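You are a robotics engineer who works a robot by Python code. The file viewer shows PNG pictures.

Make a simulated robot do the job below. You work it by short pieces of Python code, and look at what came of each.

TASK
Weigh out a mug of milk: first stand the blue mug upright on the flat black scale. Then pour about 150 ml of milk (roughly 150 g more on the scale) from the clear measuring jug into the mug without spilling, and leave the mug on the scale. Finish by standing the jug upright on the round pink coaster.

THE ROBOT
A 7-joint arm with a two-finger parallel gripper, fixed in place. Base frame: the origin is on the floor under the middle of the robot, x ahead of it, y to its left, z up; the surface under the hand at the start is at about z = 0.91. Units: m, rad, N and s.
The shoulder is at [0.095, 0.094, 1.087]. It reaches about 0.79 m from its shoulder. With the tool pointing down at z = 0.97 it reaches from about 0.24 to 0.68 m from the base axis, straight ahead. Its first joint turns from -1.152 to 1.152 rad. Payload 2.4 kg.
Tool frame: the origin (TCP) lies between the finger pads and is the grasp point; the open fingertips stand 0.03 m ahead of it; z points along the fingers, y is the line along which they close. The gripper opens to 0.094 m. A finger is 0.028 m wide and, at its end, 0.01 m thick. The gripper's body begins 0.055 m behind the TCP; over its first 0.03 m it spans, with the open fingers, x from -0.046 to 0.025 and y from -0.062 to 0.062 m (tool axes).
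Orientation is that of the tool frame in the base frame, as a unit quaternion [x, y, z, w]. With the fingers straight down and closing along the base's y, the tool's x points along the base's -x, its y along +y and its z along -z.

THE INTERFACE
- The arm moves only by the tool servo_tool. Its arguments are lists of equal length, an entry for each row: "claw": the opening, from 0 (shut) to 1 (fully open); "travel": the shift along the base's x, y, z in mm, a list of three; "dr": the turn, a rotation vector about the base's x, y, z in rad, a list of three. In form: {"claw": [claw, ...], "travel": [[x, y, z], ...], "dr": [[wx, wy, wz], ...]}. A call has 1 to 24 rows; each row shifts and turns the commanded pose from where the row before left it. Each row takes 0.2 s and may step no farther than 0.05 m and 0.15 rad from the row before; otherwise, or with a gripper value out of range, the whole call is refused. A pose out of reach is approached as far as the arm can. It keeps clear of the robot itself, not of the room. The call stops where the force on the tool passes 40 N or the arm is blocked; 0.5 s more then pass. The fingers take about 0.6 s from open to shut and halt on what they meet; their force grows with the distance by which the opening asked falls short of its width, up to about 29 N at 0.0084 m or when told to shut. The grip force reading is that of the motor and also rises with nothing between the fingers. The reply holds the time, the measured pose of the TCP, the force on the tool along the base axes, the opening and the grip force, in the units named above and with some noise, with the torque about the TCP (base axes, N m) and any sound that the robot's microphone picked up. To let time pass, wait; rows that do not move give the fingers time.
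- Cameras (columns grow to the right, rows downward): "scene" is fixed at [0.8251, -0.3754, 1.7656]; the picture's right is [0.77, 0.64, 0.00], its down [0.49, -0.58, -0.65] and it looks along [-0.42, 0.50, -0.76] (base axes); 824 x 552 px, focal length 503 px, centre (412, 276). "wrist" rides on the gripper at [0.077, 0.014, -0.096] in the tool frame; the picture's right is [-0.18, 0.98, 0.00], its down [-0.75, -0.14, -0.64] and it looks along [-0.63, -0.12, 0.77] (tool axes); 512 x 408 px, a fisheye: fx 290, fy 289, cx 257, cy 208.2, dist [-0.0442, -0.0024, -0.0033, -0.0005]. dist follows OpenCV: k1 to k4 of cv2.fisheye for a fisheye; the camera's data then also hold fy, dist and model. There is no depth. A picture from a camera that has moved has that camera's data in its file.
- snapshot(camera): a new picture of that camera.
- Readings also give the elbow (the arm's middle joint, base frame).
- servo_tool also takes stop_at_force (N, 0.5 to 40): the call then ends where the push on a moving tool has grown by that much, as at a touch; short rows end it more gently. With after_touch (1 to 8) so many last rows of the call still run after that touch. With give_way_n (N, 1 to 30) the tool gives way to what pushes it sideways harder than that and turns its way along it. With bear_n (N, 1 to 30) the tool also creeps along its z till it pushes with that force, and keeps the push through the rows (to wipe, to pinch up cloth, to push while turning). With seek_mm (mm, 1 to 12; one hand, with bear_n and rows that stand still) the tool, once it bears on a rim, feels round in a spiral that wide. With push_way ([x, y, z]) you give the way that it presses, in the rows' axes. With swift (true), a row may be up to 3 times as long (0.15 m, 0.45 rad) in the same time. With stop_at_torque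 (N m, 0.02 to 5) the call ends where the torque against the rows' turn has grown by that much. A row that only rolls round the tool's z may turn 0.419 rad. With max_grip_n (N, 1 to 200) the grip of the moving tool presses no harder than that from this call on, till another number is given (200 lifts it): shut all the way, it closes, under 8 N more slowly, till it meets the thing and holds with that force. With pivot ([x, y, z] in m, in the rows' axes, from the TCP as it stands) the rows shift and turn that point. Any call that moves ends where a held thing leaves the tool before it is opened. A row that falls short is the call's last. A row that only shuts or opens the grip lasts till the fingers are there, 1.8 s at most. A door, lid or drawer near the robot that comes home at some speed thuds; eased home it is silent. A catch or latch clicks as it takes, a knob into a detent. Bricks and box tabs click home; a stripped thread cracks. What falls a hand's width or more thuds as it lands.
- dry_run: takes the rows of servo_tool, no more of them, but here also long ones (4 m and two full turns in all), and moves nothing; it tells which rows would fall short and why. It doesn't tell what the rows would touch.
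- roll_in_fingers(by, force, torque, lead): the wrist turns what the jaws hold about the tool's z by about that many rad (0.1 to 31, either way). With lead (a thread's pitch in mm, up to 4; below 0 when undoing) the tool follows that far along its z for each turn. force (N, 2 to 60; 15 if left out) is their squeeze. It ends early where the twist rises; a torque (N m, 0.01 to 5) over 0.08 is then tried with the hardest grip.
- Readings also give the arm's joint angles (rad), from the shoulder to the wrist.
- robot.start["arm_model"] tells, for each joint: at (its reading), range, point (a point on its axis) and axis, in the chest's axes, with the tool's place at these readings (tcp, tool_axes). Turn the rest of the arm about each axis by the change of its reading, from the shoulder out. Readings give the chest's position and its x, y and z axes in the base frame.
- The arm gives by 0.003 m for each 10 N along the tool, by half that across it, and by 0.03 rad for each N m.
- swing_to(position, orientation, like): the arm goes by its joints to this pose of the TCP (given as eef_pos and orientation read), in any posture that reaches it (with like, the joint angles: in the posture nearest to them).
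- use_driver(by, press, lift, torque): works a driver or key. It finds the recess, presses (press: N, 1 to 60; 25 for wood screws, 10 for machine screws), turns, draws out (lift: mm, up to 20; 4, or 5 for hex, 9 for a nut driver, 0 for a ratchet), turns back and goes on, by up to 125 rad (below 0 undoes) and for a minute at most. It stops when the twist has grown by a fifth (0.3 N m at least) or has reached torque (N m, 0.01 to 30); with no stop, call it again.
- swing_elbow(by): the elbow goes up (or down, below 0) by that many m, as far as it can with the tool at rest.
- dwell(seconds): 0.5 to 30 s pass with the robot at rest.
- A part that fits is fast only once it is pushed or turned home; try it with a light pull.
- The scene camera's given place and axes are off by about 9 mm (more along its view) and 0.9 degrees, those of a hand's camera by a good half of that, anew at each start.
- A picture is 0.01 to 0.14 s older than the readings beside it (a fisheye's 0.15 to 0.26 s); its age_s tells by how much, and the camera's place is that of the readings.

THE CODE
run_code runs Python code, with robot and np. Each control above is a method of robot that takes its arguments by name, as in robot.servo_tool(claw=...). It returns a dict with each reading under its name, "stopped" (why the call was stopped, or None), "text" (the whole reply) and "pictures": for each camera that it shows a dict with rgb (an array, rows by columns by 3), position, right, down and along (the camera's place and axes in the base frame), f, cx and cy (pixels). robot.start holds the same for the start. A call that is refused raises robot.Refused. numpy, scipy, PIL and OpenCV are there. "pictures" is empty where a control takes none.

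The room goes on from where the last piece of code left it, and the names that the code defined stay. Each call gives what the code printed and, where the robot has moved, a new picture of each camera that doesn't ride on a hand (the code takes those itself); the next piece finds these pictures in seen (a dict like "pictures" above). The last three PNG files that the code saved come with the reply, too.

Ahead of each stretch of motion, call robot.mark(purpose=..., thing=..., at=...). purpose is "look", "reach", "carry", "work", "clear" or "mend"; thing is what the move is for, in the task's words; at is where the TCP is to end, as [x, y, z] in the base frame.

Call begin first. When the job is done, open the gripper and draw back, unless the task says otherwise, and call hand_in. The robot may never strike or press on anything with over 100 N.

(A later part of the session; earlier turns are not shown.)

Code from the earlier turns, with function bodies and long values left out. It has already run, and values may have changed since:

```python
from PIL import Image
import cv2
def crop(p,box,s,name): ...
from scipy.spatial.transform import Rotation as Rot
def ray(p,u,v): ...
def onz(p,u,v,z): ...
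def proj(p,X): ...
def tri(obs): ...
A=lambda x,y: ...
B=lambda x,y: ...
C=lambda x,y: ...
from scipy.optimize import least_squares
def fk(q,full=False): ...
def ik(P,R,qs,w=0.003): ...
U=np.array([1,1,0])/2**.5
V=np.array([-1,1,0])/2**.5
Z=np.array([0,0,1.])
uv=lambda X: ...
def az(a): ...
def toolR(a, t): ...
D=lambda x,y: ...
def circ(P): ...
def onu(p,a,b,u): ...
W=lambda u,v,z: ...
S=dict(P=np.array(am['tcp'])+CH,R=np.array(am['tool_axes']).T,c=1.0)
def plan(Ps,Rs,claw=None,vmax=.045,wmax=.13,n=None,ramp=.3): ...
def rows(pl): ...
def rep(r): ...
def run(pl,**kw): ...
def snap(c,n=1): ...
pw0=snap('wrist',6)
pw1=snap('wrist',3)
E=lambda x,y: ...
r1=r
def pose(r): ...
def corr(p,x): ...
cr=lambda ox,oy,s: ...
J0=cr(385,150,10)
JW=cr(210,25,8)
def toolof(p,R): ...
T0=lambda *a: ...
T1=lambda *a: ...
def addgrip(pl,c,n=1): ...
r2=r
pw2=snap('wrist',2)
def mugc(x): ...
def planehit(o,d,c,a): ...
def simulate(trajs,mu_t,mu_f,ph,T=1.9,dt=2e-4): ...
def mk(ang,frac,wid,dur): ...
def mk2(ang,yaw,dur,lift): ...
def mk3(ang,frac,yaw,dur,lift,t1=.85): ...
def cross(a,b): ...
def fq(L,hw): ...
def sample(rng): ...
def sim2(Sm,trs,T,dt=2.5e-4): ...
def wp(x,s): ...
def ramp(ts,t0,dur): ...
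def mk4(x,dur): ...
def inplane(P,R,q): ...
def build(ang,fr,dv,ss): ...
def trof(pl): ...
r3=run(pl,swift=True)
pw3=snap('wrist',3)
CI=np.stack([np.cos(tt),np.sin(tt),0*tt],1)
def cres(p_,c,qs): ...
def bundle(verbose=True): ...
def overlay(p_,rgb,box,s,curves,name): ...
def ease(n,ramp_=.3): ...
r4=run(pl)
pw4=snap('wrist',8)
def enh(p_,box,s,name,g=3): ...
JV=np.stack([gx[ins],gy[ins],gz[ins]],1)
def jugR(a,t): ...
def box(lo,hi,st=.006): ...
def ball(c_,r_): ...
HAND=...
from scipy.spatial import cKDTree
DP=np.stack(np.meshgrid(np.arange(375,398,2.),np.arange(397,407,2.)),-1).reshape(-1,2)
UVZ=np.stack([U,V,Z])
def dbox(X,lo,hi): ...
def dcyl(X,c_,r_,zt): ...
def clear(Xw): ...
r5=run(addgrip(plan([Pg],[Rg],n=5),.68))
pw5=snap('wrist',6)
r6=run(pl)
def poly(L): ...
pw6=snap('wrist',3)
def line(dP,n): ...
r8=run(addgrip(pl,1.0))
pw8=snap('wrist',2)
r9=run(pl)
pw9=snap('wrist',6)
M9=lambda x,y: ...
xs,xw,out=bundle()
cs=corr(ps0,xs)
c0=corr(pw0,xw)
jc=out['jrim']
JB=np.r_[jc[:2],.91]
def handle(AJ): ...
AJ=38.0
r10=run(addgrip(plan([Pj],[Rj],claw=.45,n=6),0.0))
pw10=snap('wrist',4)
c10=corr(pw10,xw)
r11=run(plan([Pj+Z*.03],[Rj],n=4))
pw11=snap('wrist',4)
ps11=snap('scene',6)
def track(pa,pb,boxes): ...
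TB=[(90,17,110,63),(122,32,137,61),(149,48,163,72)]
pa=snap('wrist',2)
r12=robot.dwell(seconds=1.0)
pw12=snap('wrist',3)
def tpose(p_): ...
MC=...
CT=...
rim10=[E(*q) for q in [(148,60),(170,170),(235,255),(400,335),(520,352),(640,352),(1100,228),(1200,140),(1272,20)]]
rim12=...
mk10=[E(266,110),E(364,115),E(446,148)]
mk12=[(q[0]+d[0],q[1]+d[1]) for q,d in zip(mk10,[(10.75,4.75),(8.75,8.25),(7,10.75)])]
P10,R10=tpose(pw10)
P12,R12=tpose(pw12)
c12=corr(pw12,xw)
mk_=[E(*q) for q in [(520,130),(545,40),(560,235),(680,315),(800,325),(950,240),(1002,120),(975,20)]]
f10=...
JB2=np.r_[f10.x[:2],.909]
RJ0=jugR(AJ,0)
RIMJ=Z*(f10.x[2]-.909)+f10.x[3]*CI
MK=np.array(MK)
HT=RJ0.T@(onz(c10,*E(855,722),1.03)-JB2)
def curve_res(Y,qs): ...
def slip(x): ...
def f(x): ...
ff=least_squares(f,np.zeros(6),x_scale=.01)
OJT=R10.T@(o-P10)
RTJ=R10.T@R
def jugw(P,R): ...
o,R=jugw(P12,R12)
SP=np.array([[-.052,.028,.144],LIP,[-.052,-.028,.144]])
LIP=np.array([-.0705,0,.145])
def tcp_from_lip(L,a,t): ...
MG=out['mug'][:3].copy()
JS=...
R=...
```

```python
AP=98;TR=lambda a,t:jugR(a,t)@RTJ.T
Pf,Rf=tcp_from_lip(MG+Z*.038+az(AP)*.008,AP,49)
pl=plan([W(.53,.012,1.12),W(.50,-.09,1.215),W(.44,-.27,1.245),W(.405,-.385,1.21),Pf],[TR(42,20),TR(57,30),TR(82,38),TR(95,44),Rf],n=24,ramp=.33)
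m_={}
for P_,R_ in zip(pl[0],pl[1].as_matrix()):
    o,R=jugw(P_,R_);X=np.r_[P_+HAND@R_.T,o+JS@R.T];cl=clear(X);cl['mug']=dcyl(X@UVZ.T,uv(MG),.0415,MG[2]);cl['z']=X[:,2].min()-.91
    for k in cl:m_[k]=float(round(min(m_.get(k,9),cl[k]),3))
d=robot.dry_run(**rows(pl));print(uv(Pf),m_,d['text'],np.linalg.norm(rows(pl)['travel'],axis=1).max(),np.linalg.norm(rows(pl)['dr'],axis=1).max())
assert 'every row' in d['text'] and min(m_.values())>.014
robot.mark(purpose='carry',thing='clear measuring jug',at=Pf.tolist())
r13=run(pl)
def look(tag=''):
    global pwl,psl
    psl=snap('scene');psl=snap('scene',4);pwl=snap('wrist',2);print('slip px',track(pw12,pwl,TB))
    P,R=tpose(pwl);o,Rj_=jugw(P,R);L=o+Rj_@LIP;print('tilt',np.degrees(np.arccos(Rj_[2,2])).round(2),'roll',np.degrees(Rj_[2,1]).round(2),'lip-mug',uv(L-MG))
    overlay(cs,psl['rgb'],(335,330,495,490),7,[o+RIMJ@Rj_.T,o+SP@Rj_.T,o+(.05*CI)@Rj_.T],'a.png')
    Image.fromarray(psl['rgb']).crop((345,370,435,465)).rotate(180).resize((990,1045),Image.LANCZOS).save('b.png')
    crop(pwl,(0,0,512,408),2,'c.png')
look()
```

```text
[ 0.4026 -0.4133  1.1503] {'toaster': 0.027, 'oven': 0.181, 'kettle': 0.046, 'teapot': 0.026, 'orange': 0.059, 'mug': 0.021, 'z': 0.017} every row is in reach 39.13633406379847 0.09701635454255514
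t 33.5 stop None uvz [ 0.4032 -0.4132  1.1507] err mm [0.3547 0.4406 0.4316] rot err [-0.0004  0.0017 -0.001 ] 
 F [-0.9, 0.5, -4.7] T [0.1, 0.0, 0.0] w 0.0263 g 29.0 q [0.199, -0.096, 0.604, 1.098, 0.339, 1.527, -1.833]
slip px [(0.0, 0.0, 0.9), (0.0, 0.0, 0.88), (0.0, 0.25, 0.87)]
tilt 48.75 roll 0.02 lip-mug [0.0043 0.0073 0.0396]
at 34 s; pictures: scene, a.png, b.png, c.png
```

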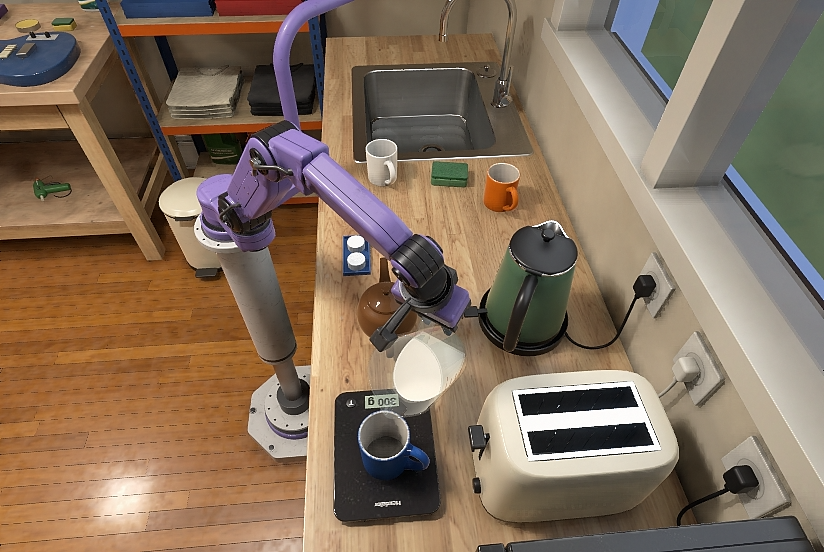

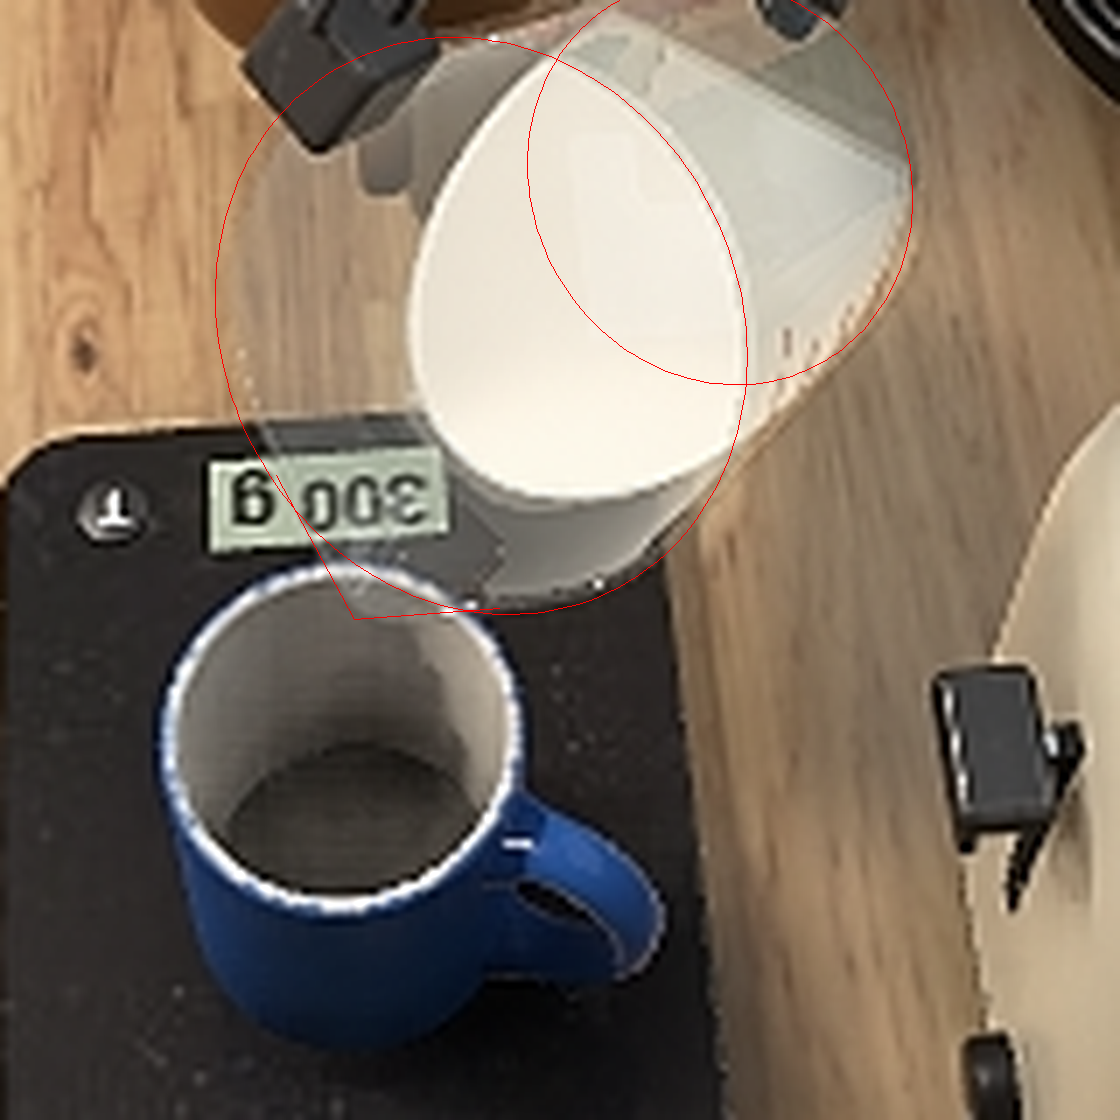

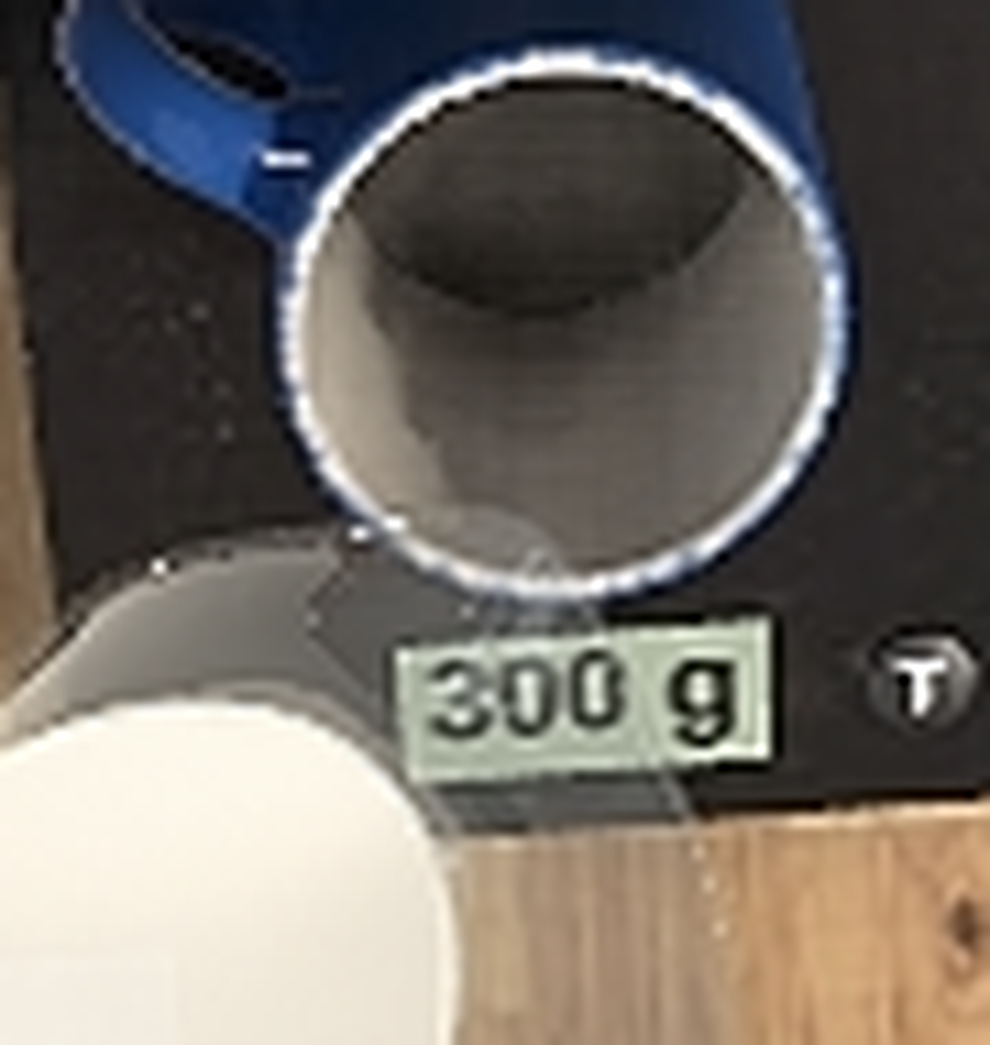

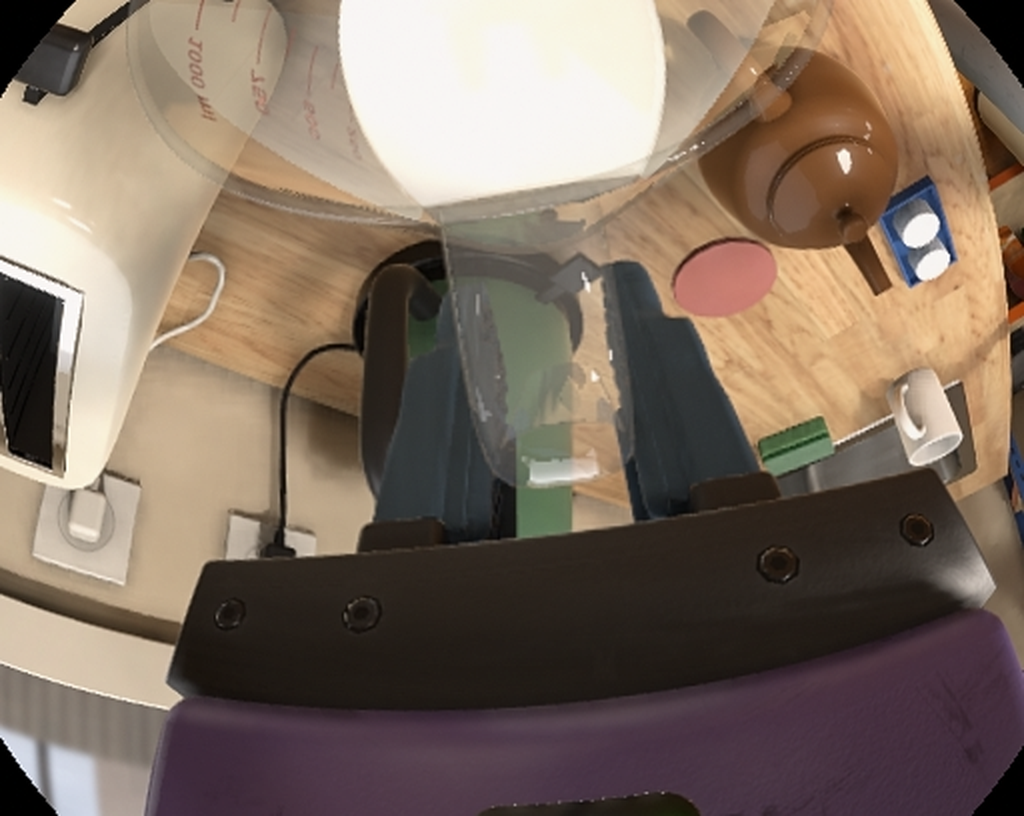

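```python
def ppose(t):
    h=np.interp(t,[49,56,62,68,75],[.038,.027,.021,.017,.016]);k=np.interp(t,[49,56],[0,1])
    return tcp_from_lip(MG+Z*h+az(AP)*(.008-.005*k)-U*.002*k,AP,t)
def tilt(ts):
    L=[(S['P'],S['R'])]+[ppose(t) for t in ts];return np.array([x[0] for x in L]),Rot.from_matrix(np.array([x[1] for x in L])),np.zeros(len(ts))
print(robot.dry_run(**rows(tilt([55,60,65,70,73,76,78])))['text'])
robot.mark(purpose='work',thing='pour milk from the measuring jug into the blue mug',at=ppose(69)[0].tolist())
r14=run(tilt([49.6,50.8,52.3,53.8,55.3,56.6,57.7,58.6,59.4,60.1,60.7,61.2,61.6,62]))
look()
```

```text
every row is in reach
t 37.7 stop None uvz [ 0.3833 -0.435   1.1642] err mm [-0.9026  0.614   0.8877] rot err [ 0.0018 -0.0022  0.0004] 
 F [-0.9, 0.1, -4.4] T [0.0, 0.03, -0.01] w 0.0263 g 29.1 q [0.278, -0.051, 0.689, 0.974, 0.541, 1.686, -1.923]
slip px [(0.0, 0.0, 0.78), (0.0, 0.0, 0.8), (0.0, 0.25, 0.87)]
tilt 61.93 roll -0.01 lip-mug [-0.0026  0.0031  0.0215]
at 40 s; pictures: scene, a.png, b.png, c.png
```

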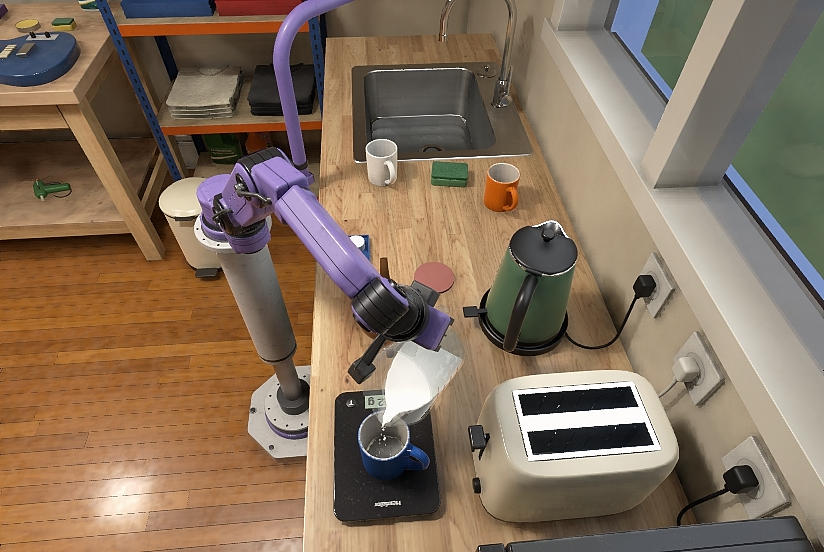

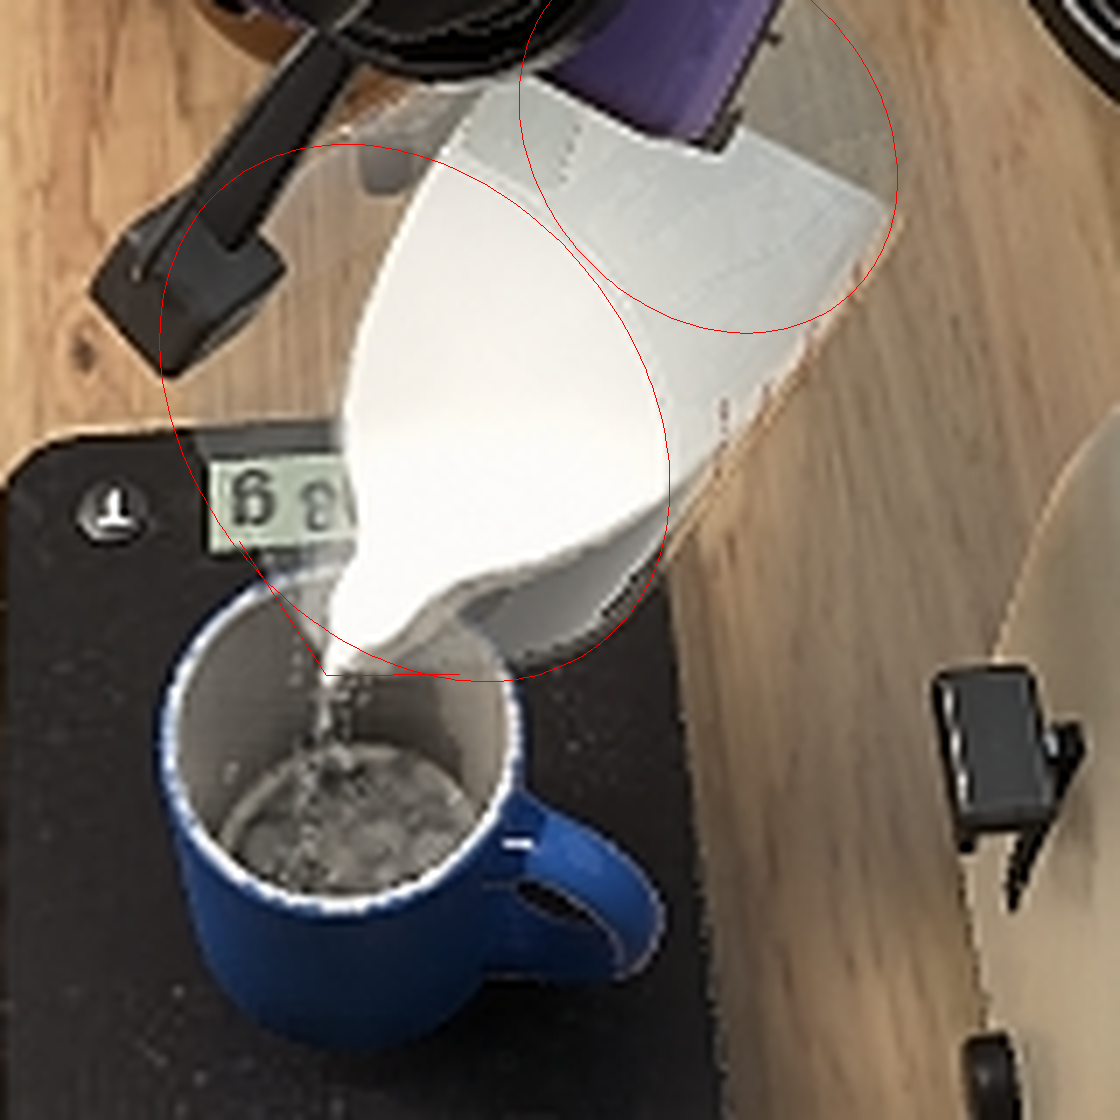

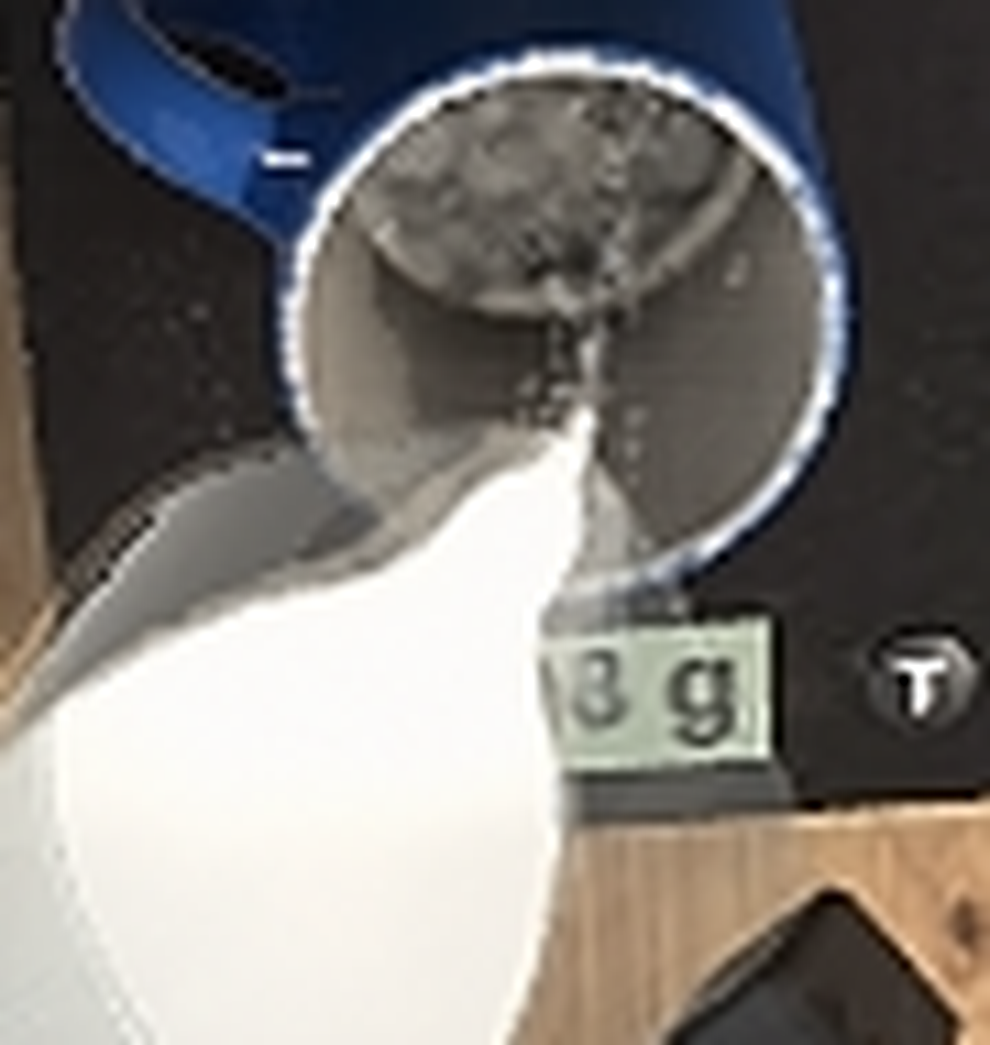

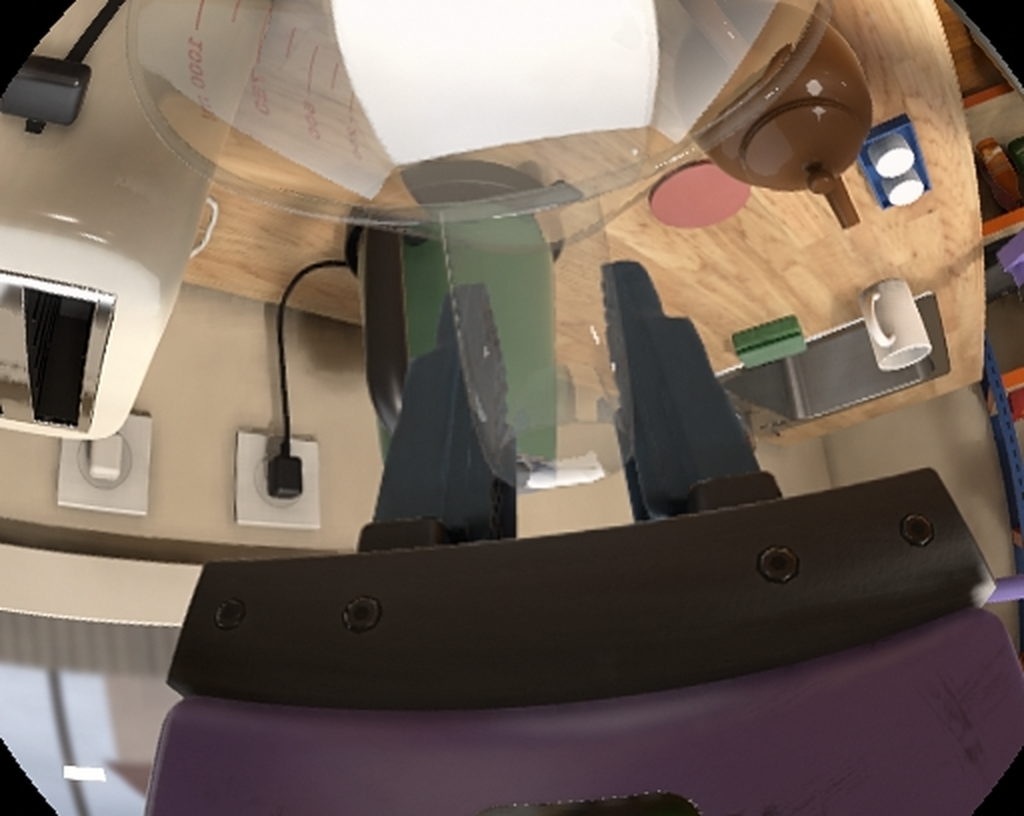

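```python
def ppose(t):
    h=np.interp(t,[49,56,62,68,75],[.038,.027,.021,.015,.014]);k=np.interp(t,[62,68],[0,1])
    return tcp_from_lip(MG+Z*h+az(AP)*.003+U*(-.002+.007*k)-V*.002*k,AP-2*k,t)
def strip(L,name):
    ims=[np.array(Image.fromarray(p_['rgb']).crop((355,385,415,460)).rotate(180).resize((480,600),Image.LANCZOS)) for p_ in L];Image.fromarray(np.concatenate(ims,1)).save(name)
L=[snap('scene')]
r15=run(tilt(62+7*np.interp(np.arange(1,25),[0,8,22,24],[0,.45,.97,1])))
L+=[snap('scene') for i in range(2)];strip(L,'b.png')
```

```text
t 49.3 stop None uvz [ 0.3835 -0.4526  1.171 ] err mm [-0.4245 -0.5263  0.0786] rot err [-0.002   0.0052 -0.0029] 
 F [0.5, 1.1, -3.7] T [0.03, -0.01, -0.05] w 0.0263 g 28.8 q [0.3, -0.023, 0.794, 0.81, 0.656, 1.785, -1.878]
at 50 s; pictures: scene, b.png
```

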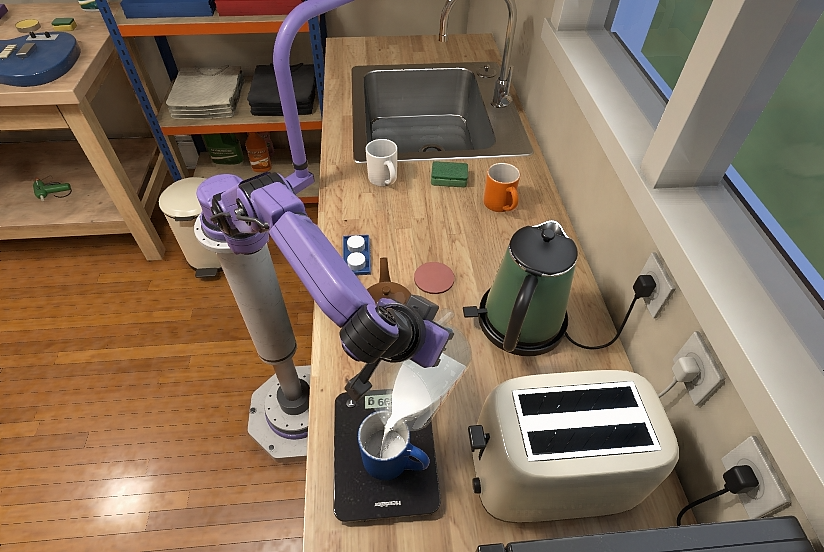

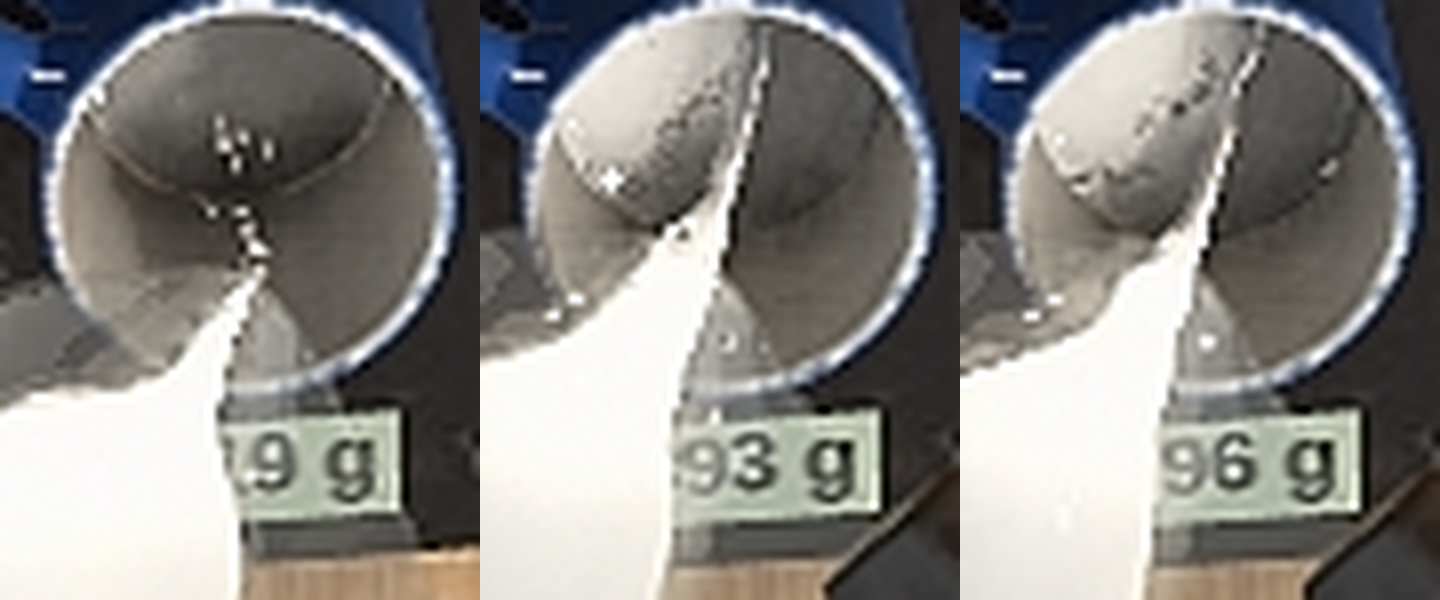

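```python
L=[snap('scene')]
r16=run(tilt(np.linspace(69,70.2,7)[1:]))
L+=[snap('scene') for i in range(2)];strip(L,'b.png')
```

```text
t 55.6 stop None uvz [ 0.3816 -0.4533  1.1712] err mm [-1.516   0.4471 -1.715 ] rot err [ 0.0013  0.0042 -0.0029] 
 F [-0.6, 0.1, -3.1] T [0.03, -0.02, -0.01] w 0.0263 g 29.3 q [0.307, -0.019, 0.803, 0.801, 0.677, 1.799, -1.883]
at 56 s; pictures: scene, b.png
```

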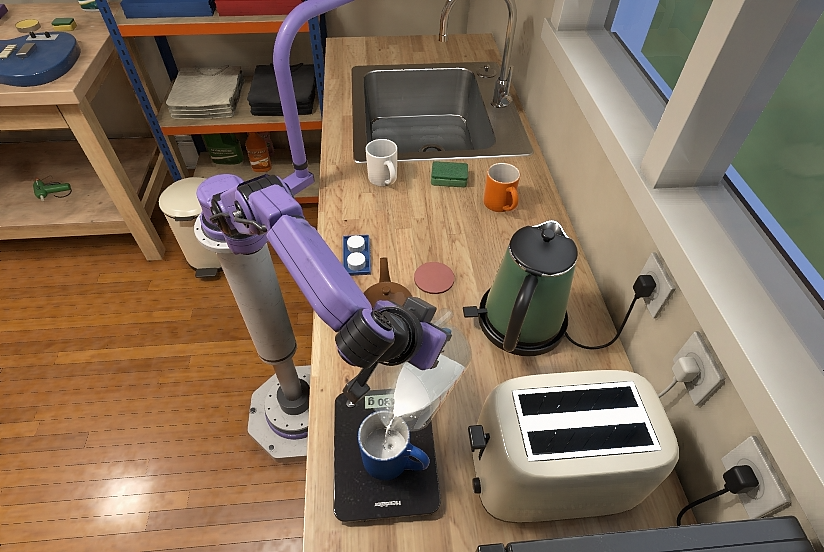

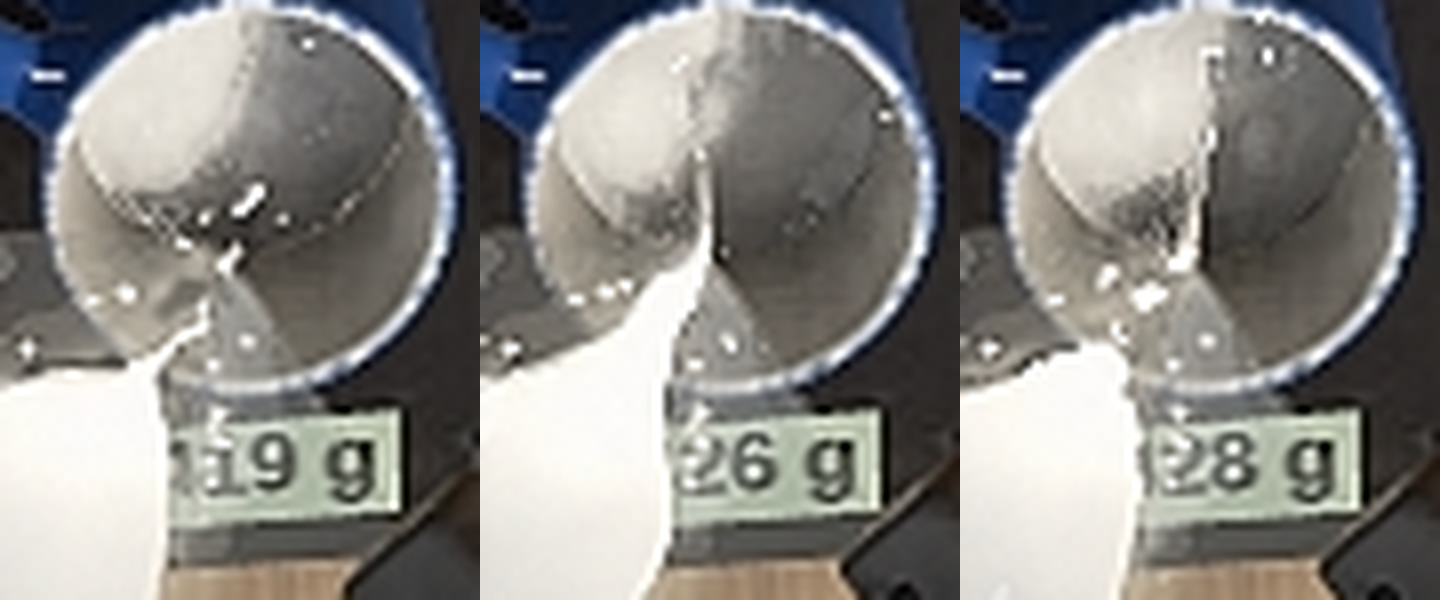

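```python
L=[snap('scene')]
r17=run(tilt([70.4,70.6,70.8,71,71,71,71,71,71,71,70.3,69,67.2,65,62.5,60,57.5,55,53,51.5,50.5,50]))
L+=[snap('scene') for i in range(2)];strip(L,'d.png');look()
strip(L+[psl],'d.png')
```

```text
t 65.2 stop None uvz [ 0.3959 -0.4175  1.1511] err mm [-1.2444  0.1534 -0.0899] rot err [ 0.0013 -0.0016  0.003 ] 
 F [0.4, -0.5, -3.8] T [0.07, 0.01, 0.01] w 0.0261 g 28.6 q [0.218, -0.093, 0.607, 1.094, 0.356, 1.539, -1.857]
slip px [(0.0, 0.0, 0.93), (0.0, 0.0, 0.9), (0.0, 0.0, 0.94)]
tilt 49.93 roll -0.09 lip-mug [-0.0011  0.0014  0.0361]
at 65 s; pictures: scene, b.png, c.png, d.png
```

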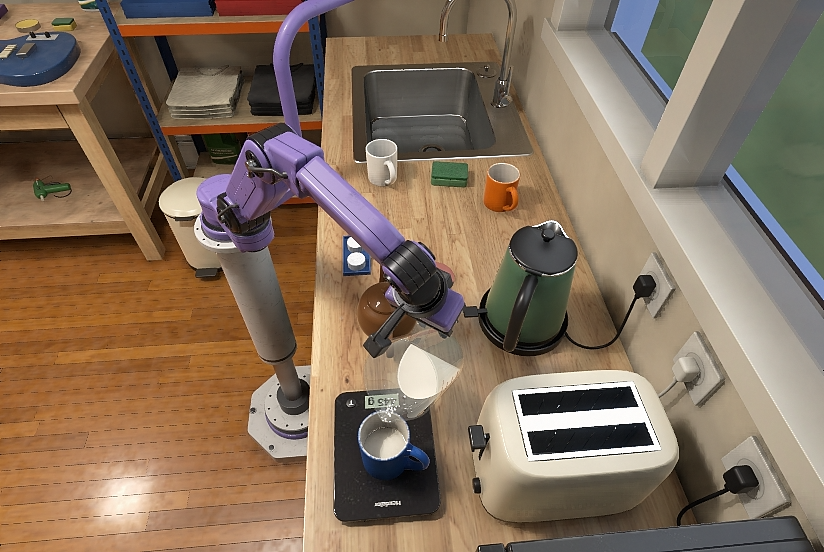

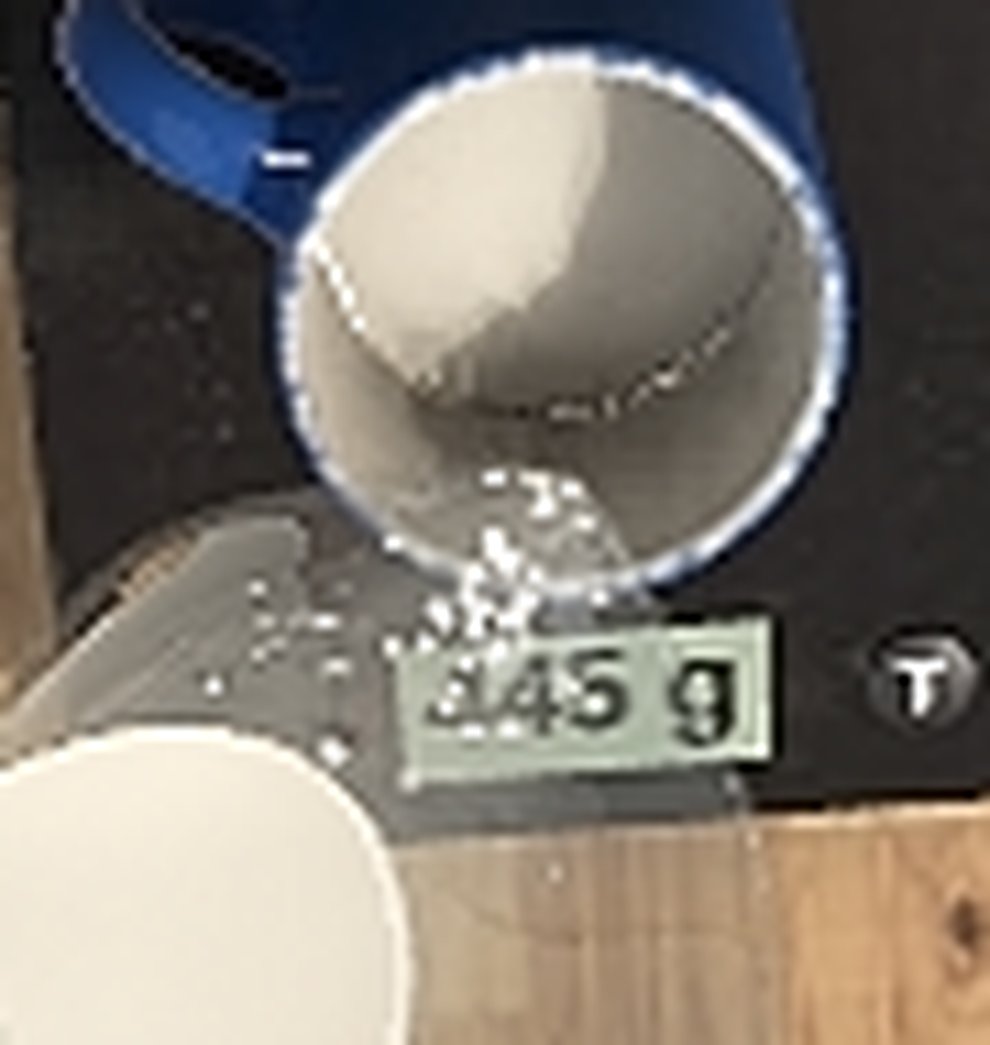

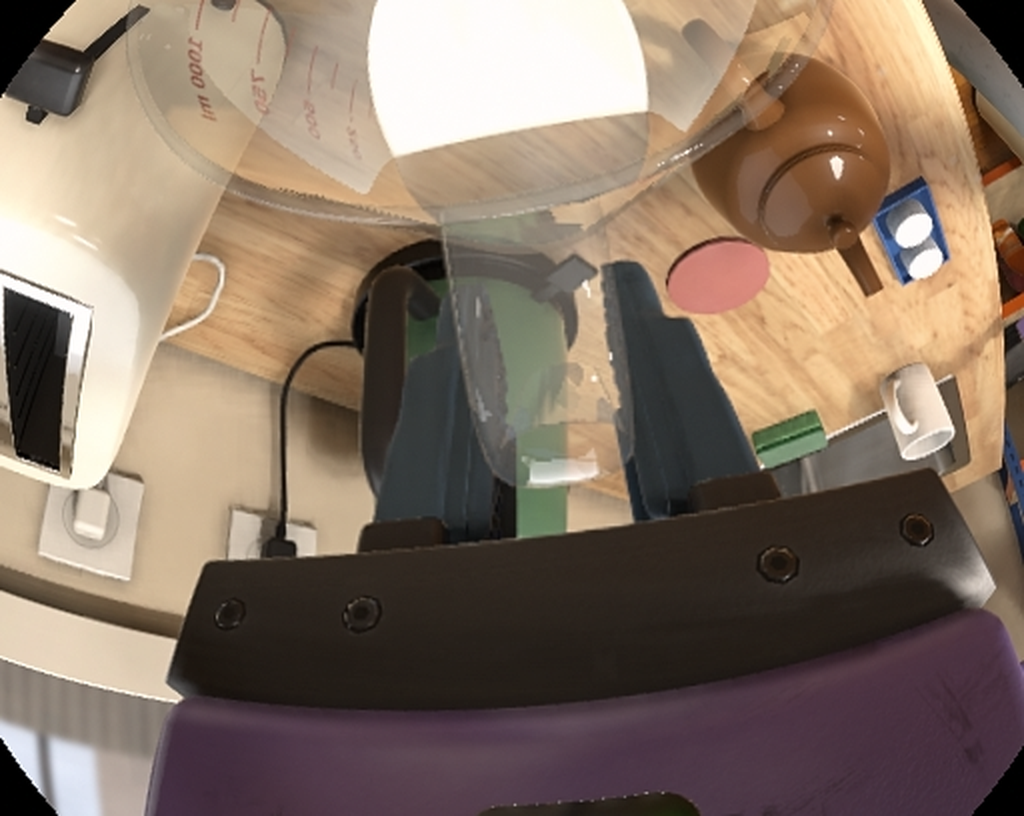

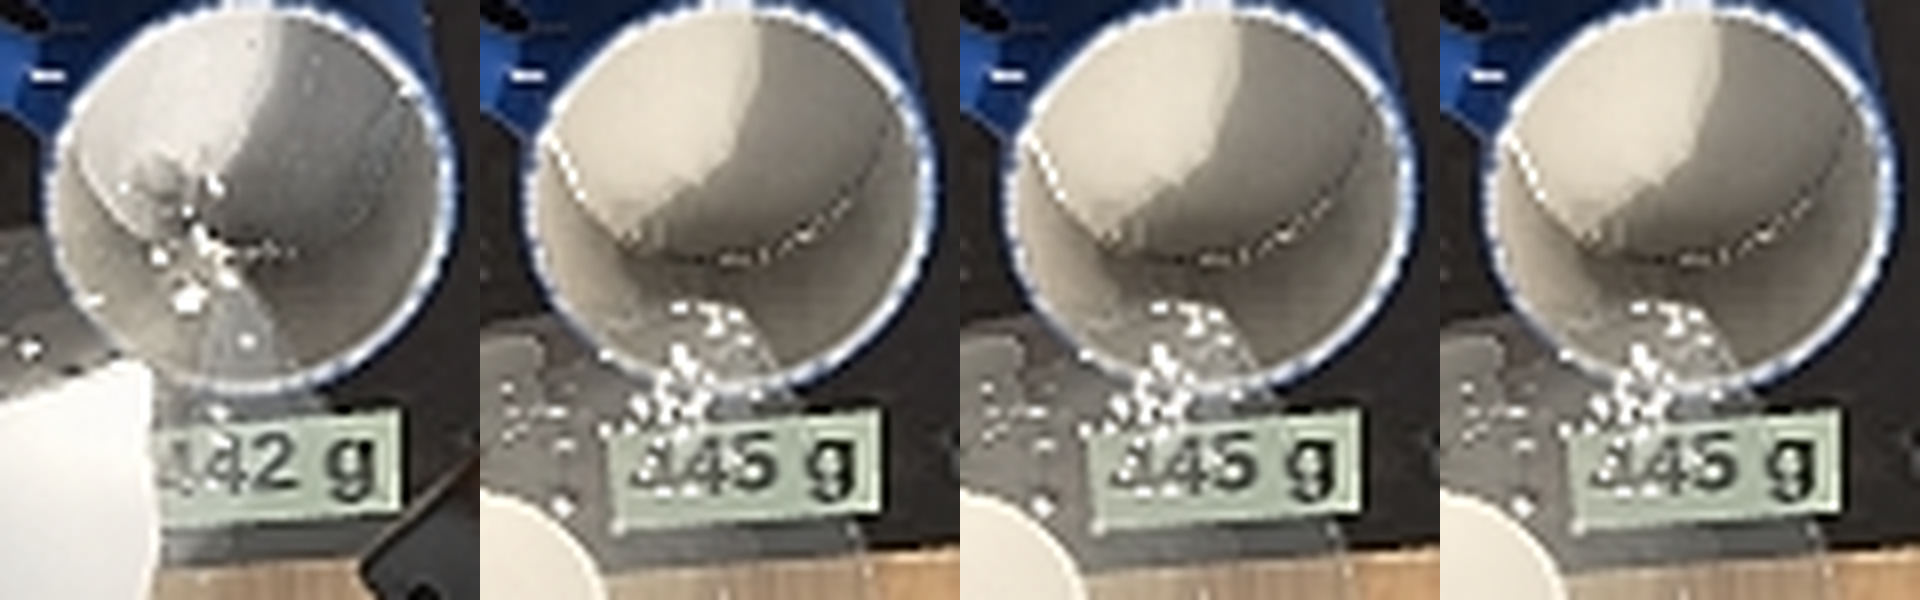

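```python
co=out['coaster']
q10=[E(*q) for q in [(114,400),(130,315),(175,255),(225,240),(305,315),(316,380),(300,460),(250,520),(200,531),(140,490)]]
q12=[E(*q) for q in [(168,390),(185,315),(230,260),(280,245),(360,320),(364,370),(345,445),(305,495),(255,511),(195,475)]]
for c_,q in ((c10,q10),(c12,q12)): print(circ([uv(onz(c_,*x,.9135)) for x in q]))
print(uv(co[:3]))
CO=np.r_[np.mean([co[:2],circ([onz(c10,*x,.9135) for x in q10])[0][:2],circ([onz(c12,*x,.9135) for x in q12])[0][:2]],0),.9135]
Rc=TR(85,0);Pc=CO-Rc@OJT;print(uv(CO),uv(Pc))
pl=plan([W(.41,-.385,1.20),W(.45,-.25,1.215),W(uv(Pc)[0]-.006,uv(Pc)[1]-.025,1.15),Pc+Z*.07,Pc+Z*.012],[TR(97,41),TR(92,24),TR(86,4),TR(85,0),Rc],n=21,ramp=.3)
m_={}
for P_,R_ in zip(pl[0],pl[1].as_matrix()):
    o,R=jugw(P_,R_);X=np.r_[P_+HAND@R_.T,o+JS@R.T];cl=clear(X);cl['mug']=dcyl(X@UVZ.T,uv(MG),.0415,MG[2])
    for k in cl:m_[k]=float(round(min(m_.get(k,9),cl[k]),3))
d=robot.dry_run(**rows(pl));print(m_,d['text'],np.linalg.norm(rows(pl)['travel'],axis=1).max(),np.linalg.norm(rows(pl)['dr'],axis=1).max())
assert 'every row' in d['text'] and min(m_.values())>.014
robot.mark(purpose='carry',thing='clear measuring jug',at=Pc.tolist())
r18=run(pl)
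pw18=snap('wrist');pw18=snap('wrist',3);ps18=snap('scene',4);c18=corr(pw18,xw);print(track(pw12,pw18,TB))
o,R=jugw(*tpose(pw18));print(uv(o),R[:,2])
overlay(cs,ps18['rgb'],(380,190,500,310),8,[CO+.0444*CI,o+(.05*CI)@R.T],'a.png');overlay(c18,pw18['rgb'],(0,0,512,408),2,[CO+.0444*CI],'c.png')
Image.fromarray(ps18['rgb']).crop((320,345,470,530)).rotate(180).resize((900,1110),Image.LANCZOS).save('b.png')
```

```text
(array([ 0.4389, -0.1403,  0.0448]), np.float64(0.001119532177468241))
(array([ 0.4399, -0.139 ,  0.0442]), np.float64(0.00042798392987319217))
[ 0.4406 -0.1382  0.9126]
[ 0.4398 -0.1392  0.9135] [ 0.5086 -0.0806  1.008 ]
{'toaster': 0.029, 'oven': 0.177, 'kettle': 0.046, 'teapot': 0.024, 'orange': 0.112, 'mug': 0.017} every row is in reach 34.78364356403605 0.08351376259629292
t 69.6 stop None uvz [ 0.5071 -0.0802  1.0199] err mm [-1.2947 -0.7097 -0.1219] rot err [ 0.0038 -0.0029  0.0049] 
 F [0.3, -0.3, -1.8] T [0.25, -0.02, 0.0] w 0.0261 g 29.0 q [-0.511, -0.316, 0.724, 1.436, -0.309, 1.395, -0.534]
[(0.25, 0.0, 0.51), (0.25, 0.0, 0.94), (0.25, 0.0, 0.92)]
[ 0.4387 -0.1395  0.9253] [-0.0014 -0.0033  1.    ]
at 70 s; pictures: scene, a.png, c.png, b.png
```

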